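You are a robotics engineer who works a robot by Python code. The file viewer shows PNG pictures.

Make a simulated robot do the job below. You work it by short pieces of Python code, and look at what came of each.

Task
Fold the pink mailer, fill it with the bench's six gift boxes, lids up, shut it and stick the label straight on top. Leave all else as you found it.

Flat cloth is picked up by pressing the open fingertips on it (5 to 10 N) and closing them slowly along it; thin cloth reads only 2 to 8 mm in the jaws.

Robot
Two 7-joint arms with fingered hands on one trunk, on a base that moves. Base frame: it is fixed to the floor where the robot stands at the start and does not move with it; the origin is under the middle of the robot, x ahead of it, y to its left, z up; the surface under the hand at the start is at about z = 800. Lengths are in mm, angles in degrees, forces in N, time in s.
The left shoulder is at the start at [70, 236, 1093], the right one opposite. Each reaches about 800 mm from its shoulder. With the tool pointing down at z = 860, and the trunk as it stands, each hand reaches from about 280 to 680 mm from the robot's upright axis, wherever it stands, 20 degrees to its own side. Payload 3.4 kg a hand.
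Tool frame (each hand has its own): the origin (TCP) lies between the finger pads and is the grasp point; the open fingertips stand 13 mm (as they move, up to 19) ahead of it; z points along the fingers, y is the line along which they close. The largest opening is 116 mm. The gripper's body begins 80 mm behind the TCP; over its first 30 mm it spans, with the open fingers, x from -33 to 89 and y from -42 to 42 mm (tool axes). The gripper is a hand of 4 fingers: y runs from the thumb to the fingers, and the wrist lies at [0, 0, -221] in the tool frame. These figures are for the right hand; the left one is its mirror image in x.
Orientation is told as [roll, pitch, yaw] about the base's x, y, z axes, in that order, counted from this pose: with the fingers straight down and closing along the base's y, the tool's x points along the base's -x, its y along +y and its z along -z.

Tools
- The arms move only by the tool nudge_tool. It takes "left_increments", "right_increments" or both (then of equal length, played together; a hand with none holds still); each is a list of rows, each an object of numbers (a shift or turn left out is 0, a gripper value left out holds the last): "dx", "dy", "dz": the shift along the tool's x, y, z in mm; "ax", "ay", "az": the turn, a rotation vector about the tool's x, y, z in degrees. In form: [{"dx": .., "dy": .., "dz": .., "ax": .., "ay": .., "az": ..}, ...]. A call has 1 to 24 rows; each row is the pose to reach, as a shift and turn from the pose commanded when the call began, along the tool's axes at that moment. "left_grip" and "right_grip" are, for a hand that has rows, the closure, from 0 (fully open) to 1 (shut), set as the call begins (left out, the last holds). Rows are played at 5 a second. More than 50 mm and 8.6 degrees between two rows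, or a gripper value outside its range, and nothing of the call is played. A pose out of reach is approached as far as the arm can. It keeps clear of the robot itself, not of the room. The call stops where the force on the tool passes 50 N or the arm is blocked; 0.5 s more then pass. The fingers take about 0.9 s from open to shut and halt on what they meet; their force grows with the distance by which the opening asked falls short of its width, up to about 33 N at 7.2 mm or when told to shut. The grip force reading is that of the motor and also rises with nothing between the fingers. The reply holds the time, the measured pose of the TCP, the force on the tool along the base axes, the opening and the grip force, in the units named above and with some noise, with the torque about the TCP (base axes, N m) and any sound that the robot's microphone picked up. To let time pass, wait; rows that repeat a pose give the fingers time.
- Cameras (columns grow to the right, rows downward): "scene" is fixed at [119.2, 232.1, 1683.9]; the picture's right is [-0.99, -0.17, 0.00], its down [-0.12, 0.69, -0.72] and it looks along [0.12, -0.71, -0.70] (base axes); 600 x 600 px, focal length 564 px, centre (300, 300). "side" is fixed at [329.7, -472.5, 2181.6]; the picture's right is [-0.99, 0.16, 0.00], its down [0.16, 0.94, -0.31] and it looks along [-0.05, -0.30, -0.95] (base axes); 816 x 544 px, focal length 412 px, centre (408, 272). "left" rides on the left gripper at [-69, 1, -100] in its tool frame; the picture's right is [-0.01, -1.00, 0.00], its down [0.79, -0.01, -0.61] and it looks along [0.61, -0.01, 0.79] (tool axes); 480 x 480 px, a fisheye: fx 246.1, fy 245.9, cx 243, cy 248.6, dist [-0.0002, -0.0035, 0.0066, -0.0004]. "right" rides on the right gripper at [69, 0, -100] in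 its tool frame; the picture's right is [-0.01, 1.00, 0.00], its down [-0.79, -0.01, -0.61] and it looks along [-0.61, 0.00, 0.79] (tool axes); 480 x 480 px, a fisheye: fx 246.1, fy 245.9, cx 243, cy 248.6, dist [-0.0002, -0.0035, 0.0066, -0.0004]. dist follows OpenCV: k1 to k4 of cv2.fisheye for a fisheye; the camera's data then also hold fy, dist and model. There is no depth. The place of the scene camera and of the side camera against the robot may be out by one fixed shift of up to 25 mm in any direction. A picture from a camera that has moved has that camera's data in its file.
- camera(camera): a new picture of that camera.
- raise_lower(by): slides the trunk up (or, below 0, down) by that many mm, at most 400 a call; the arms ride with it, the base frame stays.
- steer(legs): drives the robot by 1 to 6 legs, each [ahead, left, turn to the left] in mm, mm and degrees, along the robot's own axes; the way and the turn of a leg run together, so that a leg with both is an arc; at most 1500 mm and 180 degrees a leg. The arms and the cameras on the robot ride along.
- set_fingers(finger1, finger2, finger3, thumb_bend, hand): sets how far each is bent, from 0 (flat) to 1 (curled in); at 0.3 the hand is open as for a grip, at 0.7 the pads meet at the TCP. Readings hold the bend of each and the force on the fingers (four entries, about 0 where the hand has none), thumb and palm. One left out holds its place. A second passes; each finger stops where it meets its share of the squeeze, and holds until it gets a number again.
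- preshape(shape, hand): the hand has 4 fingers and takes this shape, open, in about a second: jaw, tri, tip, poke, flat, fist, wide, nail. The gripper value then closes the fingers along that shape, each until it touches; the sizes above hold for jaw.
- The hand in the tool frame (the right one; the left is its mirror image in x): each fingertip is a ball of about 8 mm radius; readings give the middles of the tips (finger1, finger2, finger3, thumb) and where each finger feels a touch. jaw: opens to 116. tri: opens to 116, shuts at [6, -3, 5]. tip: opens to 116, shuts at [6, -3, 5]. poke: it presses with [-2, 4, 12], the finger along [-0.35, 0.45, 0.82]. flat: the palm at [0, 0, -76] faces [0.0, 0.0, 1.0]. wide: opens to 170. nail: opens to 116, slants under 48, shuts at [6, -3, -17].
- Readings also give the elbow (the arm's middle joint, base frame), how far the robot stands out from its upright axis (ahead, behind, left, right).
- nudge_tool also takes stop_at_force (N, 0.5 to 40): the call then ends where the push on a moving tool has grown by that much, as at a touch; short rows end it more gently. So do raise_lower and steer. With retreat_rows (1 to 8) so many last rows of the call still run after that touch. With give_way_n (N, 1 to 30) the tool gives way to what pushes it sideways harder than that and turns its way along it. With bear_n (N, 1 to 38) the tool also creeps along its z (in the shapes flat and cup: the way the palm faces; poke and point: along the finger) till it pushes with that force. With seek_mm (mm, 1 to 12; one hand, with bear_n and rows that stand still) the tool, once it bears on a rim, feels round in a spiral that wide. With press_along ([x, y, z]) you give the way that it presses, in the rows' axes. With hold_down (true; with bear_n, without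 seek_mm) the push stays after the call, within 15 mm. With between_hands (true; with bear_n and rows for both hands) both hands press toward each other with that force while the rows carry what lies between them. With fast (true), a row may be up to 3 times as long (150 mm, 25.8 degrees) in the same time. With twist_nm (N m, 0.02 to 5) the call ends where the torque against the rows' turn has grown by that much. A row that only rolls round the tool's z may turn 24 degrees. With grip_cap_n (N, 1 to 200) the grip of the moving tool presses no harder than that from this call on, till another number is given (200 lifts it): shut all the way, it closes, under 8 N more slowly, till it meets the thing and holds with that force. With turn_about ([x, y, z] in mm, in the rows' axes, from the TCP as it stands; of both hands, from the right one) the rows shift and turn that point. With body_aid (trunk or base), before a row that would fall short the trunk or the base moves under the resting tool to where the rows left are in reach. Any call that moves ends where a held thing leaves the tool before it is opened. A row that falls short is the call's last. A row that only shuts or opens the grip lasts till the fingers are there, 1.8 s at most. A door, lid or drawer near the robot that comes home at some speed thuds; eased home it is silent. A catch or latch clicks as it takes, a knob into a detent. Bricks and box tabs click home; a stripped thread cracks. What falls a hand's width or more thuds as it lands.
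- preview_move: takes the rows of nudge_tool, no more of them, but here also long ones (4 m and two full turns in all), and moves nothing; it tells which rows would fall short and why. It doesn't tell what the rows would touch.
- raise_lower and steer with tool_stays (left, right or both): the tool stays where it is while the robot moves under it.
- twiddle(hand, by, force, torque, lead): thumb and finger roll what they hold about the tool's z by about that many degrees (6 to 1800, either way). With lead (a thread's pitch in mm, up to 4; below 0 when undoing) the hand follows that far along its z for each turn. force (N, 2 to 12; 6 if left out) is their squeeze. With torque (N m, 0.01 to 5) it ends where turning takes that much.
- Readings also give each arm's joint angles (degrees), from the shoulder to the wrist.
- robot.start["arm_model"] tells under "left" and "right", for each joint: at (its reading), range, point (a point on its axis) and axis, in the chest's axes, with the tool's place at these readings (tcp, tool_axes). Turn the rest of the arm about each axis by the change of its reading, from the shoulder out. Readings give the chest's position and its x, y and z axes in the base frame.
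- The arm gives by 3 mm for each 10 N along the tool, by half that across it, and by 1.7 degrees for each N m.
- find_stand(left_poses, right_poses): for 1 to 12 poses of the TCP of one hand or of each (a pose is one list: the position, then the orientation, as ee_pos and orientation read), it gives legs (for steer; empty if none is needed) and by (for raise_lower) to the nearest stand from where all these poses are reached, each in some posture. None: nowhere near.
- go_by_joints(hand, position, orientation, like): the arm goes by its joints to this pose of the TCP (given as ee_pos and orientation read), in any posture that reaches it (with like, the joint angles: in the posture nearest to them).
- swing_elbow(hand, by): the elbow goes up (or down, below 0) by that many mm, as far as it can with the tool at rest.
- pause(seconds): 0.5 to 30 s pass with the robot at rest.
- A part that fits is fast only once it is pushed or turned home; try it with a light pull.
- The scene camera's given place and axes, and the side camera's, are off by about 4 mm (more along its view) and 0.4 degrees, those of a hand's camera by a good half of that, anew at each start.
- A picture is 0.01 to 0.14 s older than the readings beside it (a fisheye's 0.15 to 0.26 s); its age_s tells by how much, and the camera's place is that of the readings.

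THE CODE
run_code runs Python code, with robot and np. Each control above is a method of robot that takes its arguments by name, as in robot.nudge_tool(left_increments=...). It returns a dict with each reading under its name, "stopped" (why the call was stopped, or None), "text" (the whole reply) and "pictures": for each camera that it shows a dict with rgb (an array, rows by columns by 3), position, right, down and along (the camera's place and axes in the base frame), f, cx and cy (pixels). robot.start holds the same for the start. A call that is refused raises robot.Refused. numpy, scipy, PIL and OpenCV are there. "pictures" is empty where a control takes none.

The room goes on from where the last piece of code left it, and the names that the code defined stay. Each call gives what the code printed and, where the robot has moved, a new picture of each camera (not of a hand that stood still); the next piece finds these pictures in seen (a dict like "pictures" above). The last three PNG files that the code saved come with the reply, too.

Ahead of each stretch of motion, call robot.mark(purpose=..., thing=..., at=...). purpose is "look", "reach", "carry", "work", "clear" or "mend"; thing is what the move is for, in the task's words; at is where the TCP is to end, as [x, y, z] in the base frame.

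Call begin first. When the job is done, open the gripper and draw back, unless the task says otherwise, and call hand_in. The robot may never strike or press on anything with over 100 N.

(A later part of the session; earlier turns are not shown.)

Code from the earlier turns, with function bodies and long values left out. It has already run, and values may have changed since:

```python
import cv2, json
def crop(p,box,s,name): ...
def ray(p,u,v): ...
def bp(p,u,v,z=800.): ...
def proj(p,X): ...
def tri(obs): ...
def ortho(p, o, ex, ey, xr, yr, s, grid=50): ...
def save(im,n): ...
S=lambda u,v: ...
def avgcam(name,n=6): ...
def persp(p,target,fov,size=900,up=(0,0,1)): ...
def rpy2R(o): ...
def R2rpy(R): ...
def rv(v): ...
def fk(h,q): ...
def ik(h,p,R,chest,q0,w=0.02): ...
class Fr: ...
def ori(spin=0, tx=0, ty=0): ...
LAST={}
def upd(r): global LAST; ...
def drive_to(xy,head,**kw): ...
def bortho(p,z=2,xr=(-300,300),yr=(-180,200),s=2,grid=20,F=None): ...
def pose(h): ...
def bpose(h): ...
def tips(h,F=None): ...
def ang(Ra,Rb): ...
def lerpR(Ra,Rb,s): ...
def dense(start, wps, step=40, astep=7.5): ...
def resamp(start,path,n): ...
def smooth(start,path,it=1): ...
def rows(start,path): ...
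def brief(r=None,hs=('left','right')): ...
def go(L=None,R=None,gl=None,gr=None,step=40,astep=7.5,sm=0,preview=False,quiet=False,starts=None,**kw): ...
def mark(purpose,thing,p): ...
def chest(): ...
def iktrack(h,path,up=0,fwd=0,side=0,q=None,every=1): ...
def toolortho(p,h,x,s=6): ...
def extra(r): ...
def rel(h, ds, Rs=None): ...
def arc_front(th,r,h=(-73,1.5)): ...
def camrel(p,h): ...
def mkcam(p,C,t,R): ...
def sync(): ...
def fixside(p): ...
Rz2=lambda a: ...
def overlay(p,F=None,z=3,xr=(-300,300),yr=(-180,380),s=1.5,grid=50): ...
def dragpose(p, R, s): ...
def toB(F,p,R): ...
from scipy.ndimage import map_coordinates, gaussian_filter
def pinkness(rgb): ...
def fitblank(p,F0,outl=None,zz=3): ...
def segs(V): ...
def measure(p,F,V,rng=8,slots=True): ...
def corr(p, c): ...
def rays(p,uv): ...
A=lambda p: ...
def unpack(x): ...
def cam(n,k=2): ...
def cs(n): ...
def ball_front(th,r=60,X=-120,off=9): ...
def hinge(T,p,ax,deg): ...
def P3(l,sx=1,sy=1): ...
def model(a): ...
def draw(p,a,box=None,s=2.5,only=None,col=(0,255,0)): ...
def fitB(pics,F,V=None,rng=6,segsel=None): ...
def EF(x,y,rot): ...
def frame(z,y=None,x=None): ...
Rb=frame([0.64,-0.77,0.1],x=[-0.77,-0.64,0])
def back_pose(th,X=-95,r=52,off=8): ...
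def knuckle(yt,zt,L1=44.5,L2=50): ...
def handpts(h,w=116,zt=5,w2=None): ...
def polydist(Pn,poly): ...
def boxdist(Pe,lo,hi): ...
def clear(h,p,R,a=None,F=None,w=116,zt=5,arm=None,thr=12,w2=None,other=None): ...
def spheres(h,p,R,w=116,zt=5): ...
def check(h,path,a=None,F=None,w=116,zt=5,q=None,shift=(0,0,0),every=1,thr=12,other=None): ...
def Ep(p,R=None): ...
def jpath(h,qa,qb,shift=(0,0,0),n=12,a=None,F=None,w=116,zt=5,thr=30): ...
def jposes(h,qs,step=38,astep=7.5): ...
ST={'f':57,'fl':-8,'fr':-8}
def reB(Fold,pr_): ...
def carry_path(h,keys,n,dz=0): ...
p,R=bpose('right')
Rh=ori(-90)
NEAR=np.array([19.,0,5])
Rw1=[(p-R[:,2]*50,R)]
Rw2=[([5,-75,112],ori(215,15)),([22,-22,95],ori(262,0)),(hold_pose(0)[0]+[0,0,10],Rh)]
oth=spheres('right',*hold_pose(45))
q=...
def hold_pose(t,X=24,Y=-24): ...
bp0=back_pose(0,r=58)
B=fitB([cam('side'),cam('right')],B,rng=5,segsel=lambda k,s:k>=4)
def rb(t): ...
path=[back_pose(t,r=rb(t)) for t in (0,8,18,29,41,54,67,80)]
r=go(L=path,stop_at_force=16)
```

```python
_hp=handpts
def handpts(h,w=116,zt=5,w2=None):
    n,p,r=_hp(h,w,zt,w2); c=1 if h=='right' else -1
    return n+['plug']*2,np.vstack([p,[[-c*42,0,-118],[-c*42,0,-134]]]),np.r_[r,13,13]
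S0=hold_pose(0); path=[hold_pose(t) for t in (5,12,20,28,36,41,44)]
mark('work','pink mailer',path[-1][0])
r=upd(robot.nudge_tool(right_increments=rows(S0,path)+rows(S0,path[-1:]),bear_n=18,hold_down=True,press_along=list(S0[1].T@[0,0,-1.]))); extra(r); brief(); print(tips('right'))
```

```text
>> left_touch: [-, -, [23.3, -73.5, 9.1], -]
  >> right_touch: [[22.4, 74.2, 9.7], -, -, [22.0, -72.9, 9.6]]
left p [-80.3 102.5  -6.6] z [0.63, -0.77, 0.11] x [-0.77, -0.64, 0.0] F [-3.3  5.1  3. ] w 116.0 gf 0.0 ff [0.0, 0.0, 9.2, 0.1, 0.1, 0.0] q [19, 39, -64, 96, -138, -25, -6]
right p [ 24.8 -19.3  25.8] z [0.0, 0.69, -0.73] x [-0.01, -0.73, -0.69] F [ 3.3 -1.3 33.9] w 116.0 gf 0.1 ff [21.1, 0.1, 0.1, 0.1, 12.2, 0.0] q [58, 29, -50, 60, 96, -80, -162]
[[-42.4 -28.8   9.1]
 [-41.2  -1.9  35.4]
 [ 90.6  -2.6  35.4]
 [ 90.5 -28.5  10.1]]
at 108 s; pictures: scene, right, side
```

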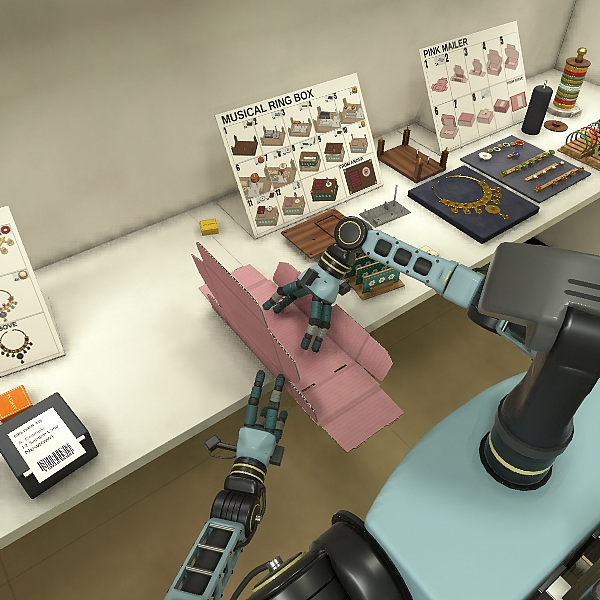

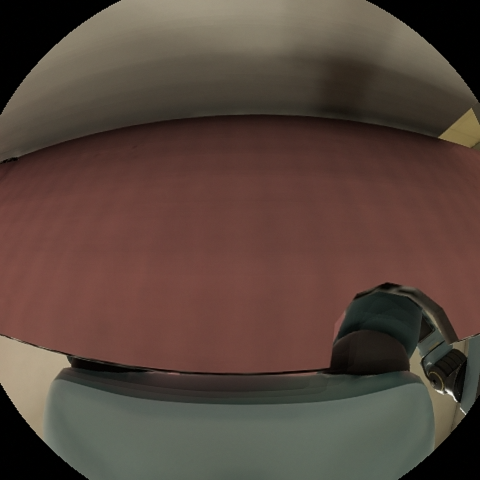

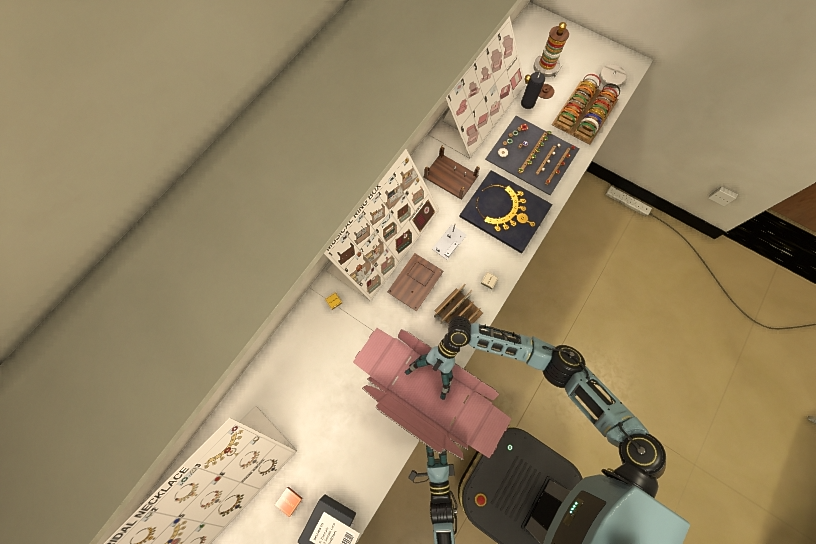

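```python
p,R=bpose('right')
r=upd(robot.nudge_tool(right_increments=rel('right',[[0,0,3],[0,0,3.5]]),bear_n=16,hold_down=True,press_along=list(R.T@[0,0,-1.]))); brief(r,['right'])
path=[back_pose(t,r=rb(t),off=9) for t in (90,101,112,122,130)]
mark('work','pink mailer back wall',path[-1][0])
r=go(L=path,stop_at_force=10); brief(r,['right']); print(tips('left'))
ST['b']=130
save(draw(cam('scene'),ST,(150,170,430,470),3.5),'b.png'); save(draw(cam('left'),ST,None,2),'a.png')
```

```text
right p [ 24.1 -18.7  24.6] z [-0.0, 0.69, -0.72] x [0.01, -0.72, -0.69] F [ 1.9  0.5 16.5] w 115.5 gf 0.0 ff [9.1, 0.0, 0.0, 0.1, 7.3, 0.1] q [58, 29, -50, 61, 96, -80, -163]
  >> left_touch: [-, -, [22.7, -58.6, 8.6], -]
  >> right_touch: [[22.9, 73.7, 10.9], -, -, [22.9, -72.2, 10.7]]
left p [-77.1  57.4 -19.9] z [0.64, -0.76, 0.09] x [-0.77, -0.64, 0.0] F [0.1 3.5 0.7] w 116.0 gf 0.0 ff [0.0, 0.0, 2.5, 0.0, 0.0, 0.1] q [18, 30, -64, 91, -137, -22, -12]
right p [ 24.8 -19.5  26.8] z [-0.0, 0.69, -0.72] x [0.0, -0.72, -0.69] F [-2.1 -0.8 17.2] w 115.2 gf 0.0 ff [8.9, 0.1, 0.0, 0.0, 8.2, 0.0] q [58, 30, -50, 61, 96, -80, -162]
[[-55.3  61.5 -85.2]
 [-84.6  36.5 -85. ]
 [-91.5  45.2  44. ]
 [-63.4  71.1  46. ]]
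at 111 s; pictures: scene, left, side, b.png, a.png
```

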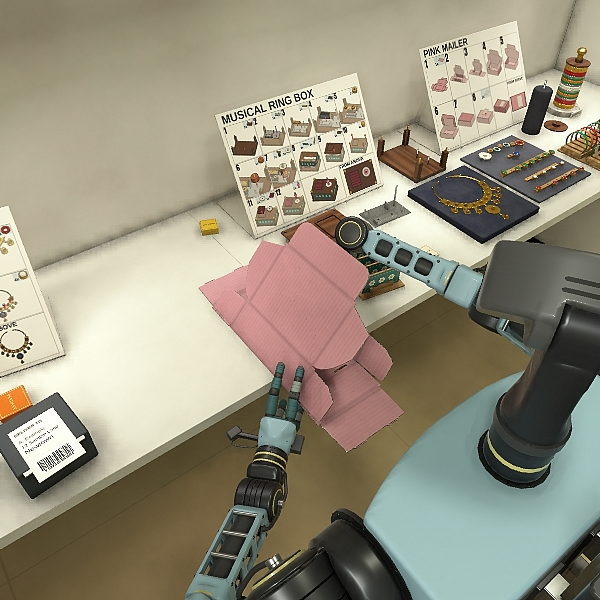

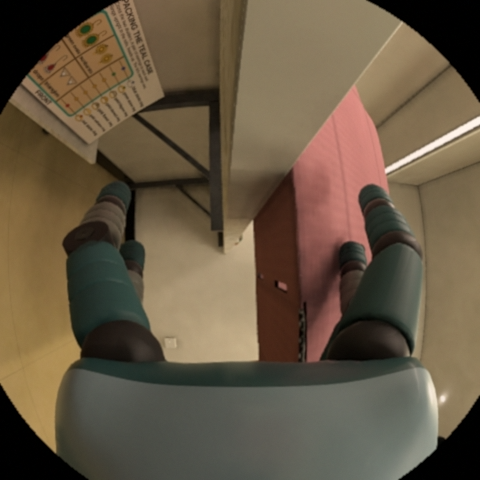

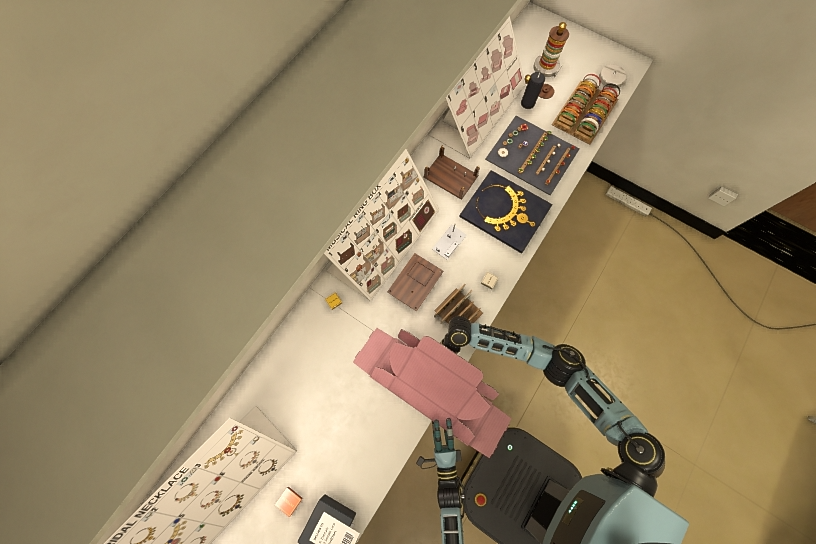

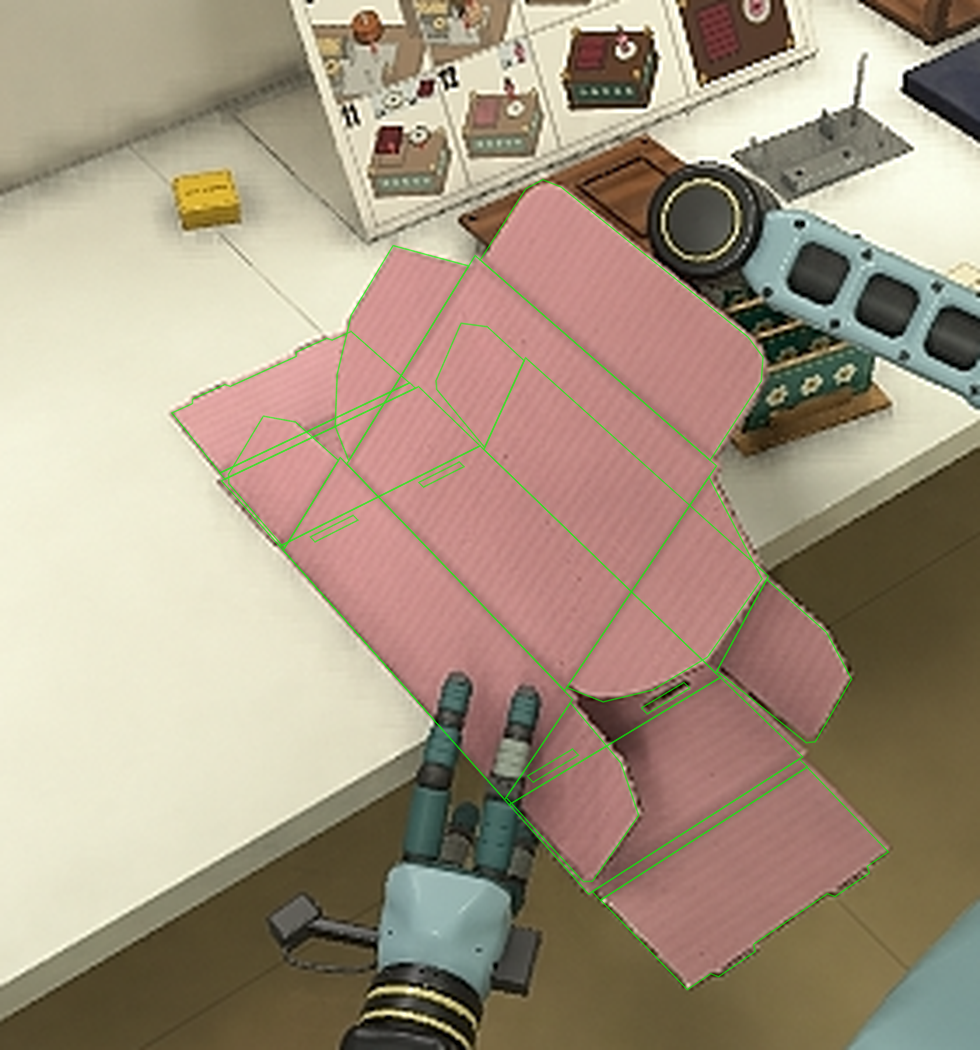

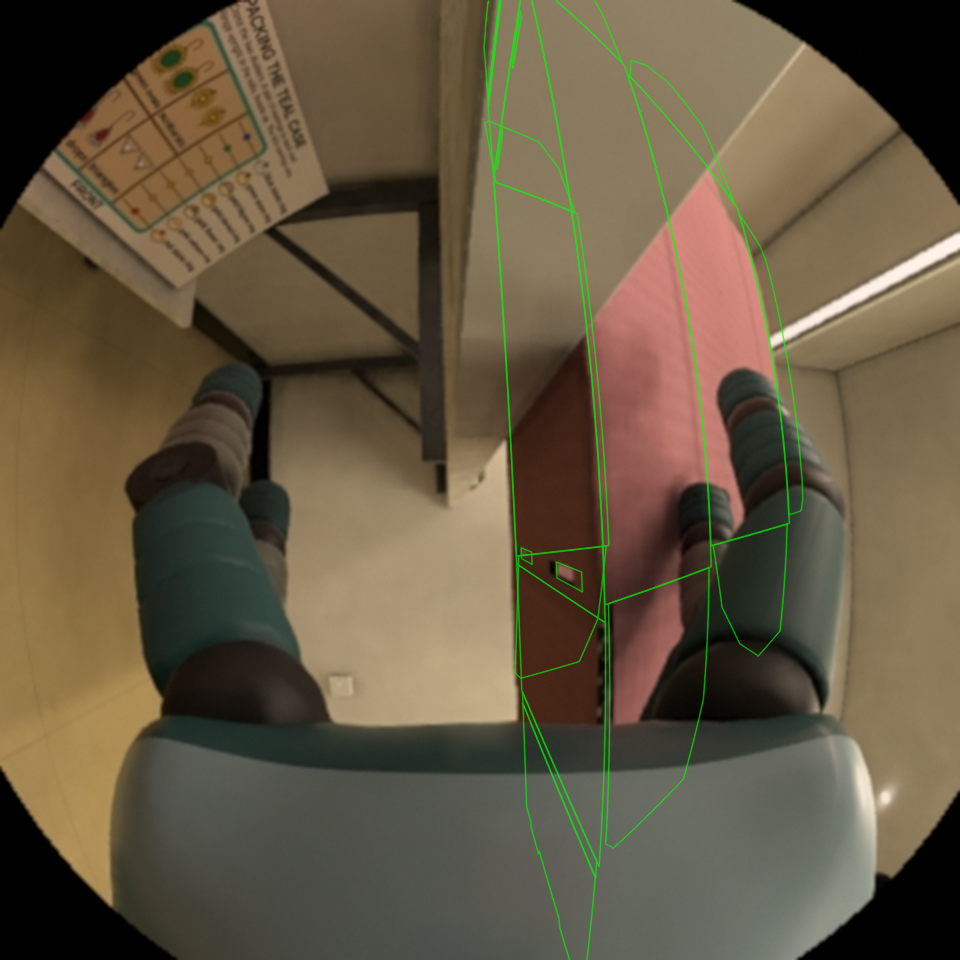

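```python
path=[back_pose(t,r=rb(t),off=8.5) for t in (134,138,141)]
r=go(L=path,stop_at_force=3)
for i in range(3):
    r=upd(robot.pause(seconds=[1,3,4][i])); print(r['t'],np.array(r['left_force'])@B.R,r['left_finger forces'],np.array(r['right_force'])@B.R)
ST['b']=140
save(draw(cam('scene'),ST,(150,170,430,470),3.5),'b.png')
```

```text
>> left_touch: [-, -, [20.5, -63.3, 6.6], -]
  >> right_touch: [[22.0, 72.0, 9.8], -, -, [24.0, -72.0, 10.0]]
left p [-80.2  49.4 -25. ] z [0.64, -0.77, 0.09] x [-0.77, -0.64, 0.01] F [1.5 4.8 0.3] w 116.0 gf 0.0 ff [0.1, 0.0, 4.4, 0.1, 0.0, 0.0] q [18, 29, -64, 90, -137, -22, -12]
113.7 [1.1 4.8 3.5] [0.1, 0.0, 5.6, 0.0, 0.0, 0.0] [-2.1 -1.3 16. ]
116.7 [0.1 5.2 6.3] [0.0, 0.0, 7.3, 0.1, 0.1, 0.0] [-2.3 -0.9 17.2]
120.7 [-1.4  4.3  5.5] [0.1, 0.0, 7.0, 0.1, 0.0, 0.0] [-1. -1. 17.]
at 121 s; pictures: scene, left, side, b.png
```

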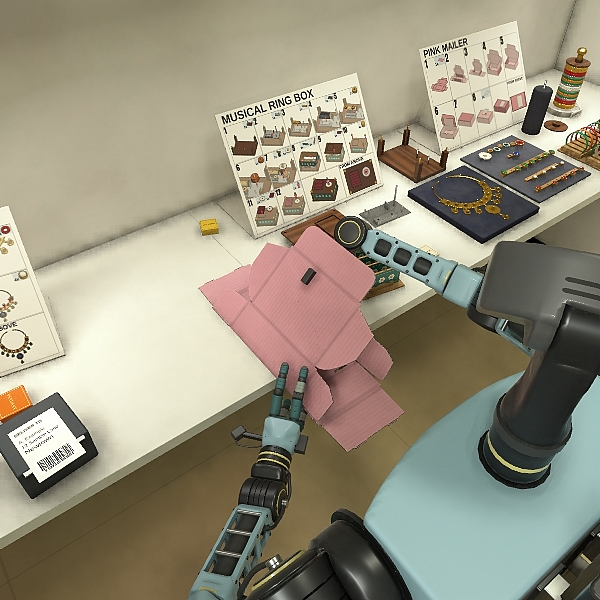

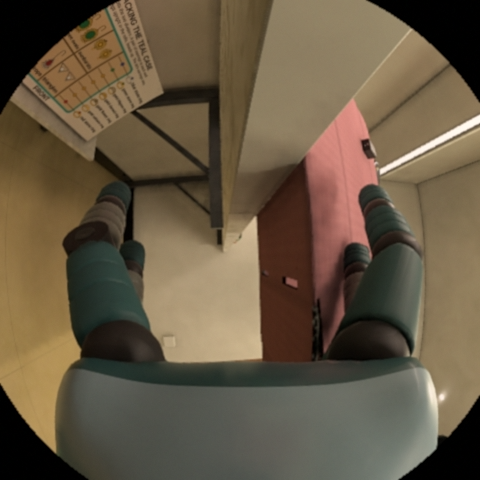

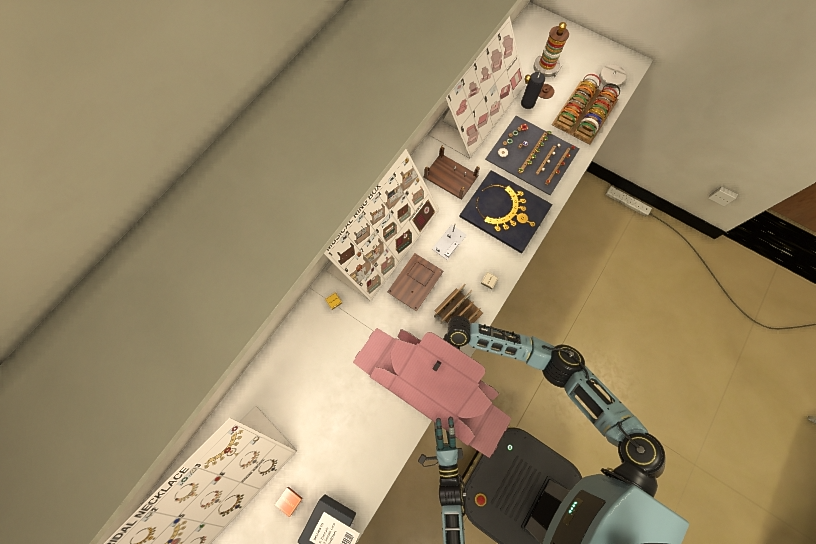

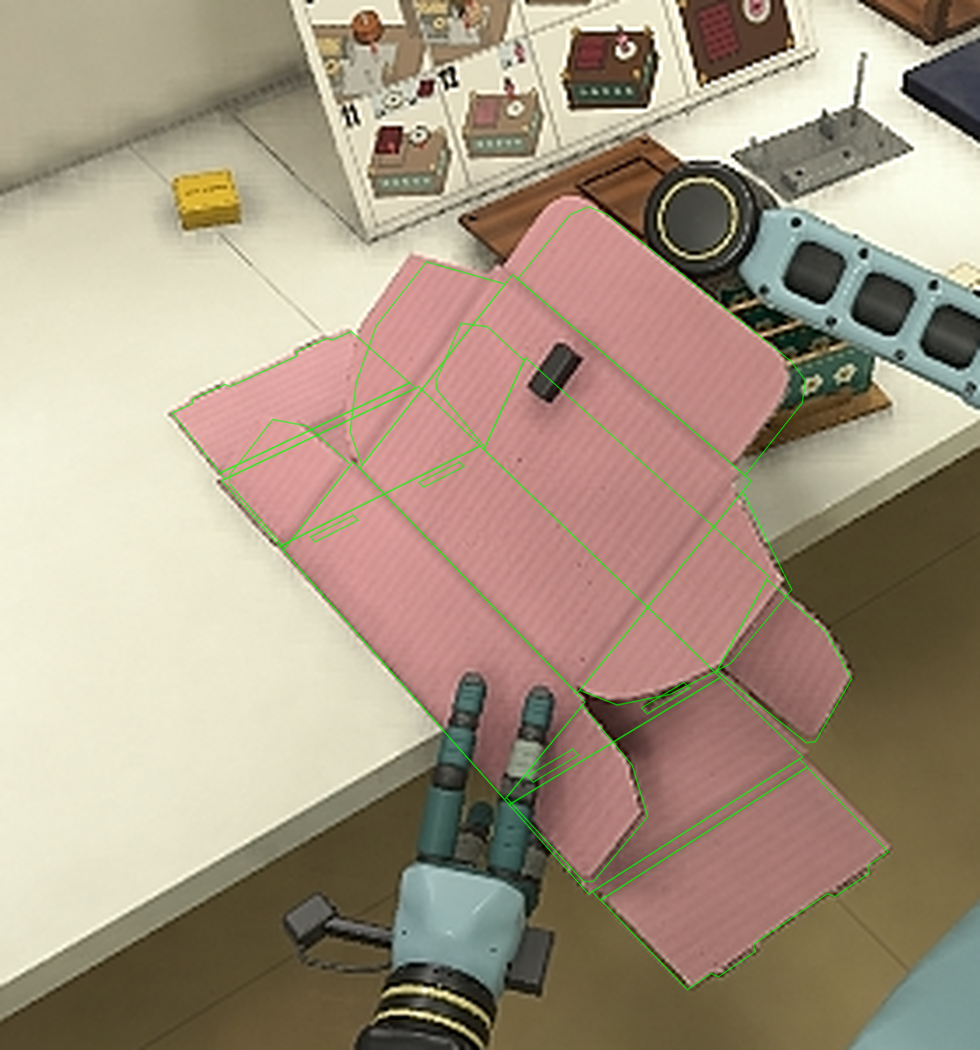

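```python
path=[back_pose(t,r=54,off=9) for t in (128,112,95,78,62,46)]
mark('clear','pink mailer back wall',path[-1][0])
r=go(L=path); print(tips('left'))
ST['b']=62; ST['lid']=-4
save(draw(cam('scene'),ST,(130,170,410,470),3.5),'b.png'); save(draw(cam('side'),ST,(320,310,520,480),5),'a.png')
```

```text
>> right_touch: [[23.2, 72.3, 9.9], -, -, [23.0, -72.2, 9.8]]
left p [-79.9 127.2 -36.8] z [0.64, -0.77, 0.09] x [-0.77, -0.64, -0.01] F [ 0.3 -0.5  0. ] w 116.0 gf 0.1 ff [0.0, 0.1, 0.0, 0.0, 0.0, 0.0] q [20, 42, -67, 92, -140, -30, -2]
[[ -57.8  132.  -102. ]
 [ -87.3  107.1 -102.2]
 [ -95.5  115.2   28.4]
 [ -66.3  140.    29.3]]
at 123 s; pictures: scene, left, side, b.png, a.png
```

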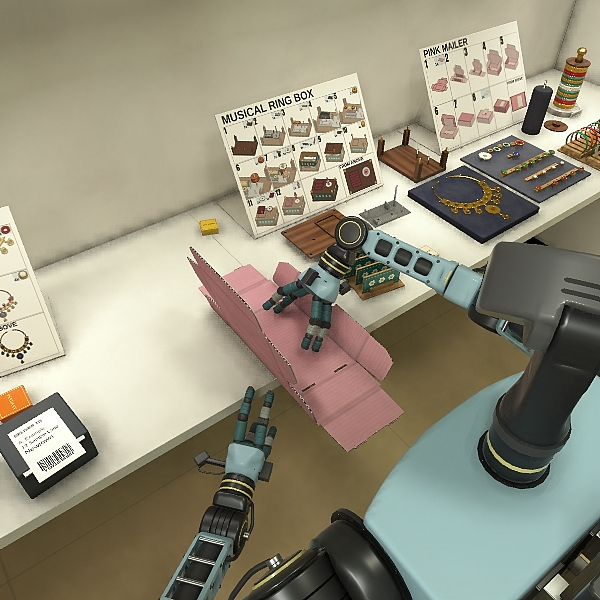

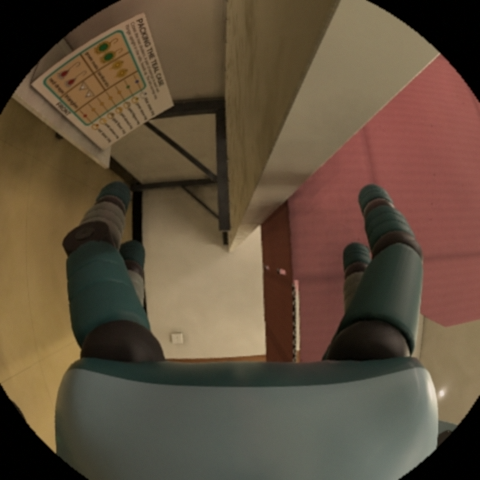

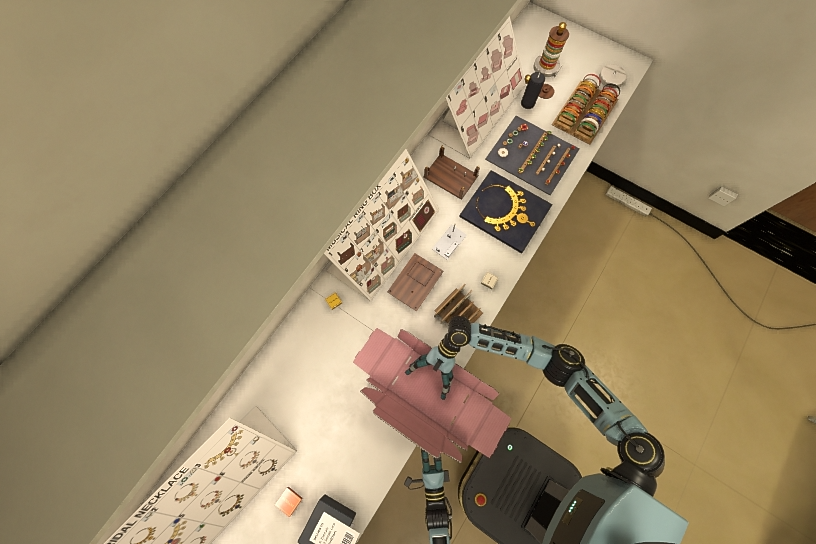

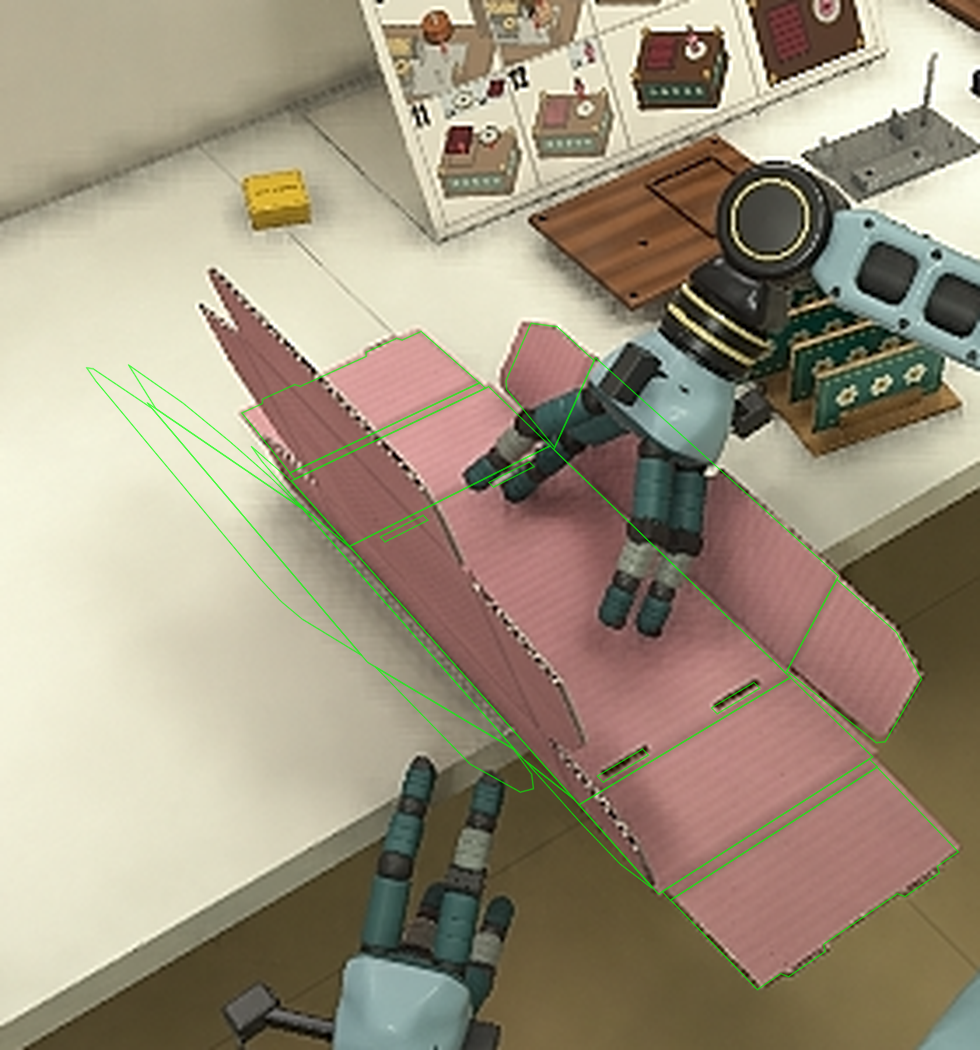

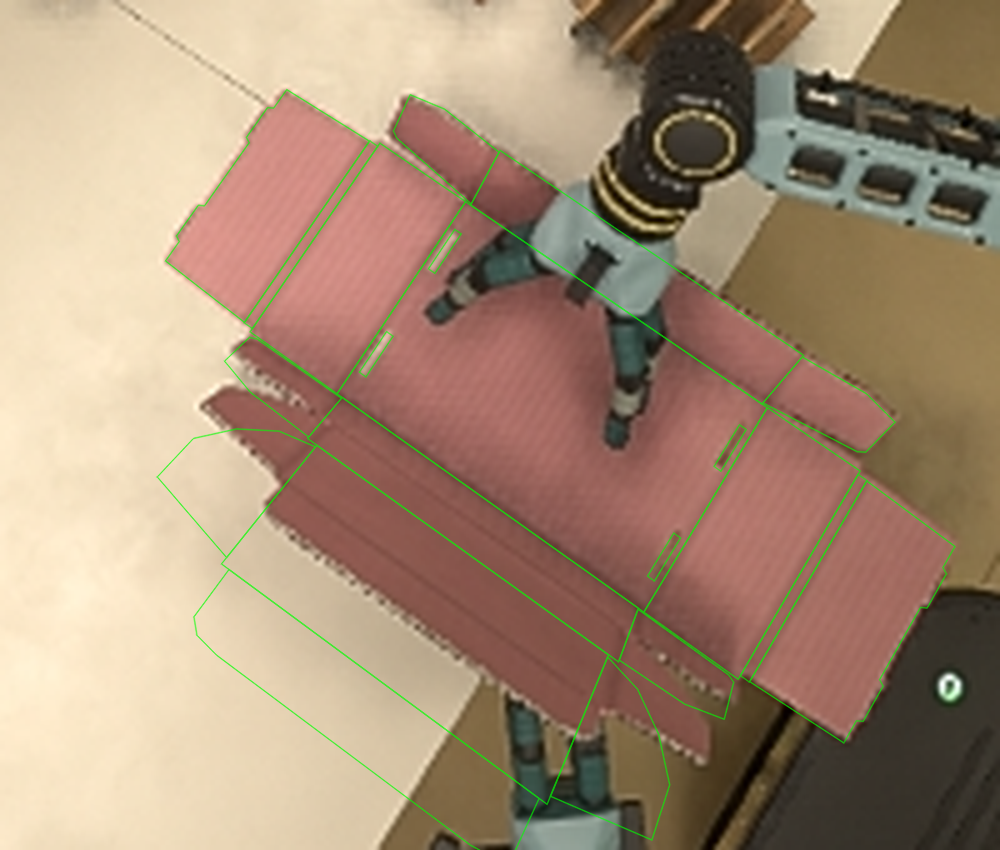

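```python
FREE={'f':[2],'b':[2],'fr':[1,2,3],'fl':[1,2,3],'br':[1,2,3],'bl':[1,2,3],'tuck':[0,1,2,3,4,5,6],'dl':[0,1,2,3,4],'dr':[0,1,2,3,4],'lid':[],'il':[0,1,5,9,10],'ir':[0,1,5,9,10],'ol':[0,2],'or':[0,2]}
FREE['f']=[1]; FREE['b']=[]
KIDS={'f':['f','fr','fl'],'b':['br','bl','tuck','dl','dr'],'lid':['tuck','dl','dr'],'or':['or','ir'],'ol':['ol','il'],'sr':['ir'],'sl':['il']}
def edgescore(pics,a,names,F=None):
    M,_=model(a); F=F or B; tot=0
    for n in names:
        pts=M[n]
        for i in FREE[n]:
            u,v=pts[i],pts[(i+1)%len(pts)]; k=max(2,int(np.linalg.norm(v-u)/3)); X=F.w(u+np.linspace(0,1,k)[:,None]*(v-u))
            for p in pics:
                uv=proj(p,X)
                if np.isnan(uv).any(): continue
                d=np.gradient(uv,axis=0); d/=np.linalg.norm(d,axis=1)[:,None]+1e-9
                gx=map_coordinates(p['gx'],[uv[:,1],uv[:,0]],order=1); gy=map_coordinates(p['gy'],[uv[:,1],uv[:,0]],order=1); pk=map_coordinates(p['pk'],[uv[:,1],uv[:,0]],order=1)
                tot+=(np.tanh(abs(gx*d[:,1]-gy*d[:,0])/6)*pk).sum()
    return tot
def prep(p):
    if 'gx' not in p:
        m=gaussian_filter(p['rgb'][...,0].astype(float)-p['rgb'][...,1],1.0); p['gy'],p['gx']=np.gradient(m); p['pk']=cv2.dilate((m>25).astype(np.uint8),np.ones((7,7))).astype(float)
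    return p
def fitang(pics,a,keys,rng=14,it=2):
    pics=[prep(p) for p in pics]; a=dict(a)
    for j in range(it):
        for k in keys:
            c=a.get(k,0); vs=c+np.arange(-rng,rng+.1,1.0) if j==0 else c+np.arange(-3,3.1,.5)
            s=[edgescore(pics,dict(a,**{k:v}),KIDS.get(k,[k])) for v in vs]; a[k]=float(vs[int(np.argmax(s))])
    print({k:a[k] for k in keys}); return a
ST['b']=76; ST['lid']=0
pics=[cam('side'),cam('scene'),cam('left')]
ST=fitang(pics,ST,['b','lid','f','fl','fr','bl','br'])
save(draw(pics[1],ST,(130,170,410,470),3.5),'b.png'); save(draw(pics[2],ST,None,2),'a.png')
```

```text
{'b': 75.0, 'lid': 0.0, 'f': 62.0, 'fl': -7.0, 'fr': -3.5, 'bl': 4.0, 'br': -0.5}
at 123 s; pictures: b.png, a.png
```

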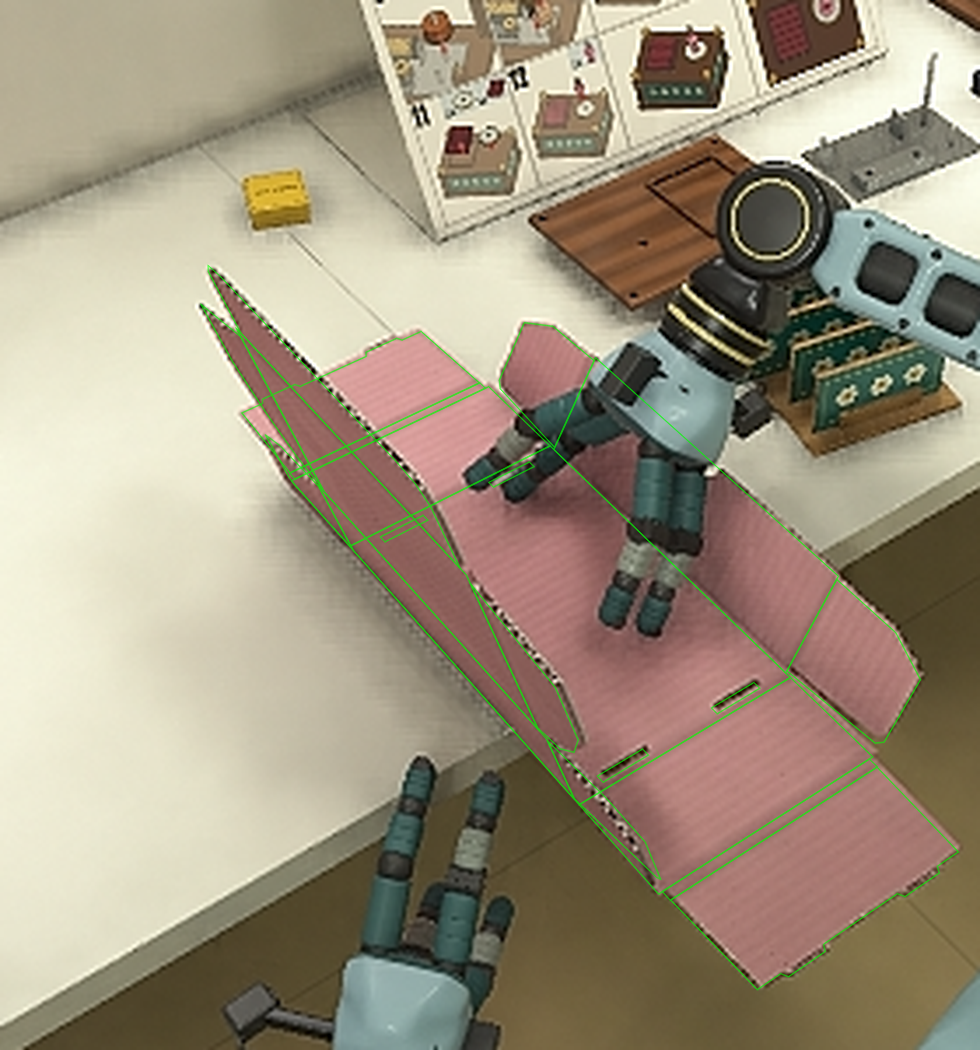

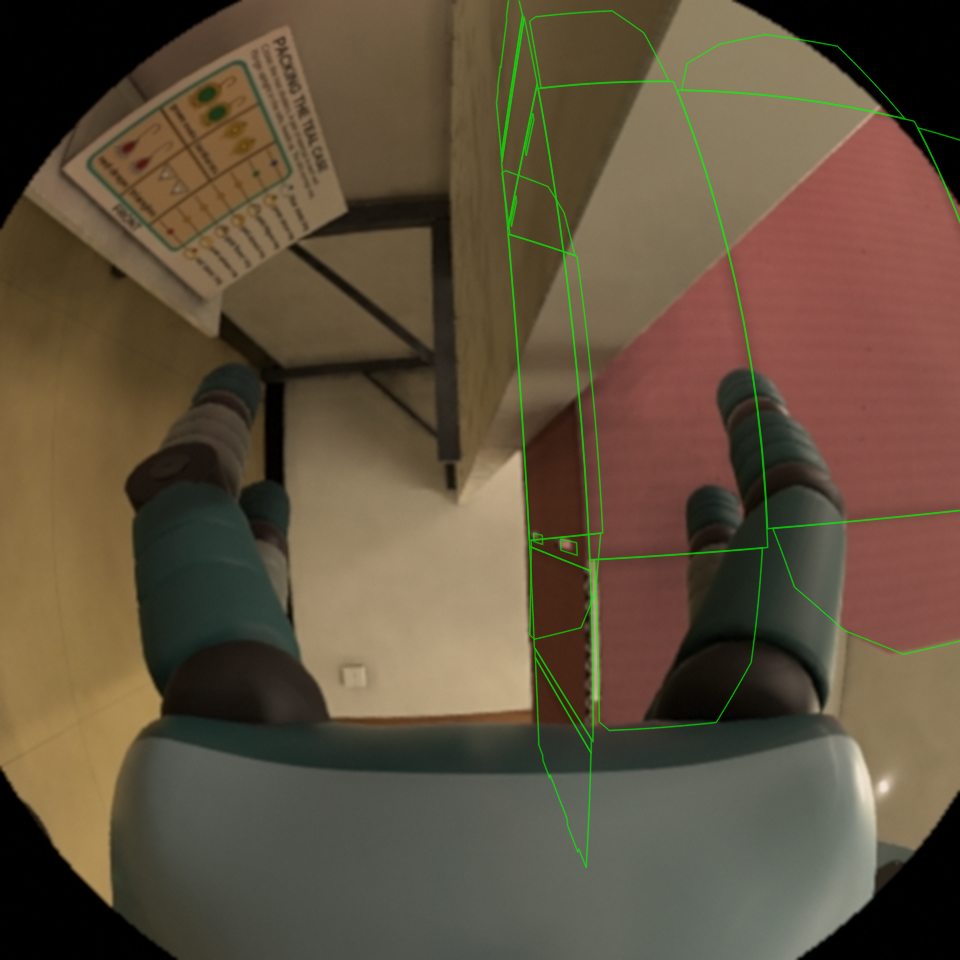

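```python
path=[back_pose(t,r=rb(t),off=8.5) for t in (62,78,94,110,123,132,137,139)]
mark('work','pink mailer back wall',path[-1][0])
r=go(L=path)
r=upd(robot.pause(seconds=30)); print(r['t'],np.array(r['left_force'])@B.R,r['left_finger forces'],np.array(r['right_force'])@B.R)
path=[back_pose(t,r=54,off=9) for t in (130,117,103,90,77,64)]
mark('clear','pink mailer back wall',path[-1][0])
r=go(L=path)
pics=[cam('side'),cam('scene'),cam('left')]
ST=fitang(pics,dict(ST,b=82),['b','lid','f','bl','br'])
save(draw(pics[1],ST,(130,170,410,470),3),'b.png')
```

```text
>> left_touch: [-, -, [21.6, -63.8, 6.6], -]
  >> right_touch: [[22.8, 71.6, 10.5], -, -, [23.3, -73.8, 8.4]]
left p [-78.8  51.3 -22. ] z [0.63, -0.77, 0.1] x [-0.77, -0.64, 0.0] F [0.1 2.  0.6] w 115.7 gf 0.0 ff [0.0, 0.0, 2.3, 0.0, 0.0, 0.0] q [18, 30, -64, 91, -137, -22, -12]
155.7 [-1.3  1.2  2.7] [0.0, 0.0, 2.2, 0.0, 0.1, 0.0] [-0.2 -0.6 15.5]
  >> right_touch: [[23.3, 73.1, 9.4], -, -, [23.2, -71.8, 9.9]]
left p [-79.4 115.  -22. ] z [0.64, -0.76, 0.1] x [-0.76, -0.65, 0.0] F [ 0.1 -0.3 -0.4] w 115.8 gf 0.1 ff [0.1, 0.0, 0.1, 0.1, 0.0, 0.1] q [20, 41, -66, 95, -137, -27, -6]
{'b': 75.0, 'lid': 0.0, 'f': 61.0, 'bl': 4.0, 'br': -0.5}
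at 157 s; pictures: scene, left, side, b.png
```

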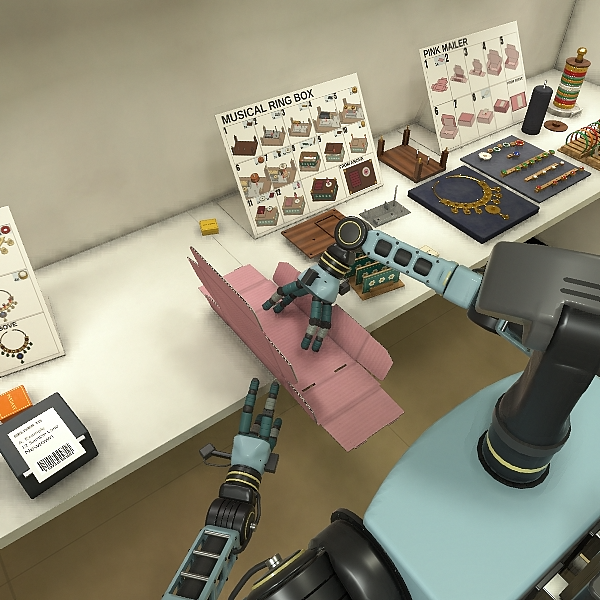

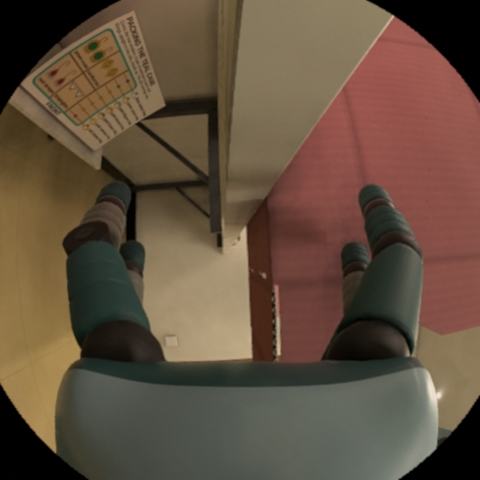

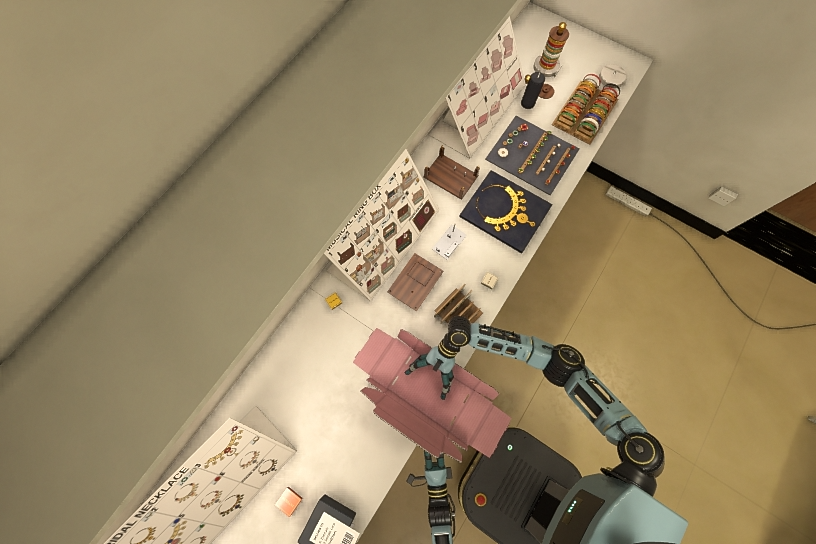

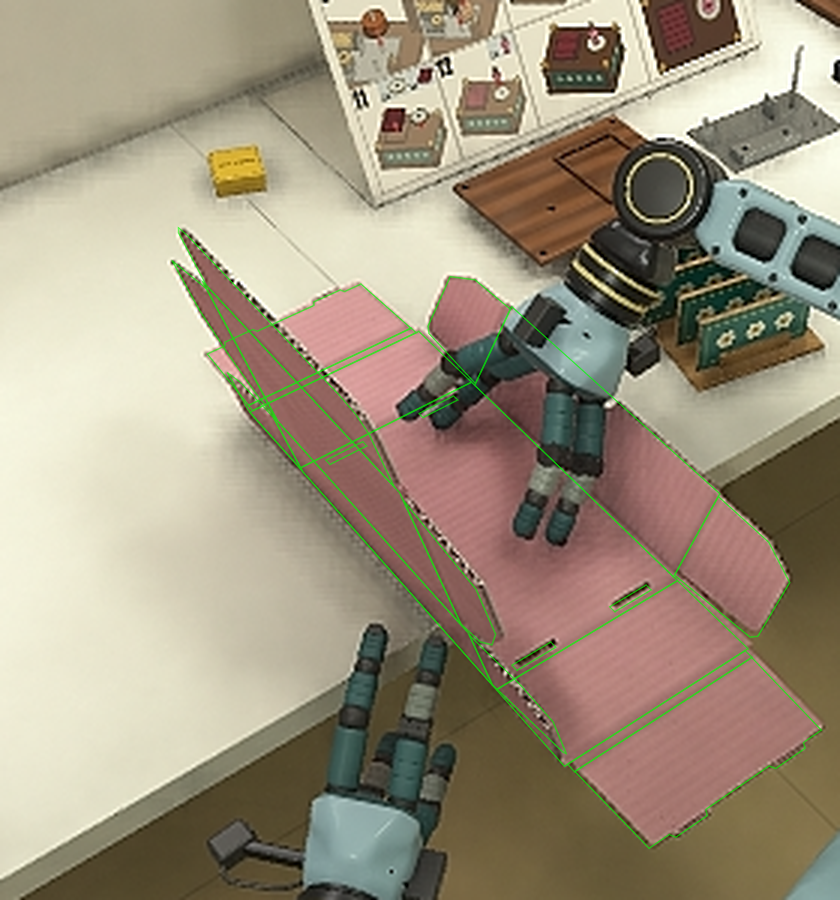

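```python
ST.update(b=75,lid=0,f=62)
gl_=Ep([-150,-160,125],ori(0,0))
qg,e,_=ik('left',B.w(gl_[0]),B.R@gl_[1],chest(),[85,35,-85,125,-100,95,100]); print(qg,e)
qs=[np.array(LAST['left_joint angles']),np.array([25,58,-72,120,-128,-2,22.]),np.array([50,62,-85,133,-112,45,60.]),qg]
LP=jposes('left',qs); print(len(LP))
q=check('left',LP,ST,thr=25,every=4)
p,R=bpose('right')
Rp=ori(180,28); pp=np.array([0,-73.5-36*np.cos(np.radians(62)),2.2+36*np.sin(np.radians(62))])
Rw=[(p+[0,5,30],ori(-90,30)),([15,-45,100],ori(-120,15)),([3,-95,100],ori(-165,22)),(pp-Rp[:,2]*45,Rp),(pp,Rp)]
RP=smooth((p,R),dense((p,R),Rw,25))
q=check('right',RP,ST,w=[max(40,116-20*i) for i in range(len(RP))],thr=8,every=4)
r=go(L=LP,R=RP,step=49,astep=8.5,preview=True)
```

```text
[ 87.3  47.3 -77.  128.8 -84.4  99.9  82.7] 0.004932787901634288
20
0 [-93. 114. -18.] [21, 44, -67, 99, -135, -23, -1]  {'fing-b': 18, 'tip-b': 9, 'fing-bl': 18, 'tip-bl': 12, 'fing-lid': 22, 'tip-lid': 14, 'fing-dl': 23, 'tip-dl': 16}
1 [-105.  112.  -16.] [22, 47, -69, 104, -132, -19, 3]  {'fing-b': 17, 'tip-b': 8, 'fing-bl': 17, 'tip-bl': 8, 'fing-lid': 21, 'tip-lid': 12, 'fing-dl': 21, 'tip-dl': 13}
2 [-120.  111.  -15.] [23, 50, -70, 108, -130, -14, 7]  {'fing-b': 18, 'tip-b': 7, 'fing-bl': 16, 'tip-bl': 6, 'fing-lid': 22, 'tip-lid': 12, 'fing-dl': 21, 'tip-dl': 13}
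3 [-137.  111.  -14.] [25, 53, -72, 112, -127, -10, 11]  {'fing-b': 21, 'tip-b': 10, 'fing-bl': 16, 'tip-bl': 6, 'tip-lid': 17, 'fing-dl': 22, 'tip-dl': 16}
4 [-152.  111.  -13.] [26, 56, -72, 116, -125, -6, 14]  {'tip-b': 16, 'fing-bl': 16, 'tip-bl': 7, 'tip-lid': 25, 'fing-dl': 24, 'tip-dl': 19}
5 [-166.  110.  -15.] [26, 57, -73, 119, -122, -1, 17]  {'tip-b': 21, 'fing-bl': 15, 'tip-bl': 6, 'tip-dl': 25}
6 [-176.  109.  -18.] [26, 58, -72, 121, -120, 5, 20]  {'tip-b': 24, 'fing-bl': 15, 'tip-bl': 5}
7 [-185.  109.  -22.] [26, 58, -70, 123, -119, 12, 25]  {'fing-bl': 14, 'tip-bl': 5}
8 [-195.  110.  -26.] [27, 58, -69, 125, -118, 19, 30]  {'fing-bl': 16, 'tip-bl': 7, 'tip-ol': 19}
9 [-205.  114.  -30.] [28, 59, -68, 126, -118, 26, 35]  {'fing-bl': 20, 'tip-bl': 12, 'tip-ol': 14}
10 [-217.  120.  -34.] [29, 59, -68, 128, -117, 32, 41]  {'tip-bl': 18, 'tip-ol': 16}
11 [-229.  128.  -37.] [30, 59, -68, 130, -116, 39, 46]  {'tip-ol': 24}
12 [-239.  137.  -38.] [32, 59, -67, 131, -115, 46, 51]  {}
16 [-218.  180.   31.] [53, 51, -63, 131, -103, 84, 70]  {}
19 [-212.  225.  125.] [71, 43, -61, 129, -91, 111, 83]  {}
0 [ 25. -17.  42.] [62, 29, -53, 63, 92, -82, -156]  {}
4 [ 19. -33.  83.] [71, 29, -58, 70, 83, -91, -127]  {}
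8 [ 12. -59. 100.] [73, 31, -58, 71, 82, -97, -102]  {}
12 [  5. -88. 100.] [69, 37, -54, 73, 86, -96, -80]  {}
16 [   0. -108.   71.] [63, 41, -50, 74, 90, -91, -64]  {}
18 [  0. -90.  34.] [59, 39, -52, 73, 88, -87, -65]  {'tip-bench': 7}
20 rows; every row is in reach
left fingertips at the last pose, as now bent (base frame): [[218.0, -144.0, 922.0], [192.0, -172.0, 922.0], [288.0, -262.0, 922.0], [314.0, -234.0, 922.0]]
right fingertips at the last pose, as now bent (base frame): [[217.0, -521.0, 854.0], [245.0, -547.0, 853.0], [165.0, -631.0, 791.0], [137.0, -606.0, 792.0]]
at 157 s; pictures: scene, side
```

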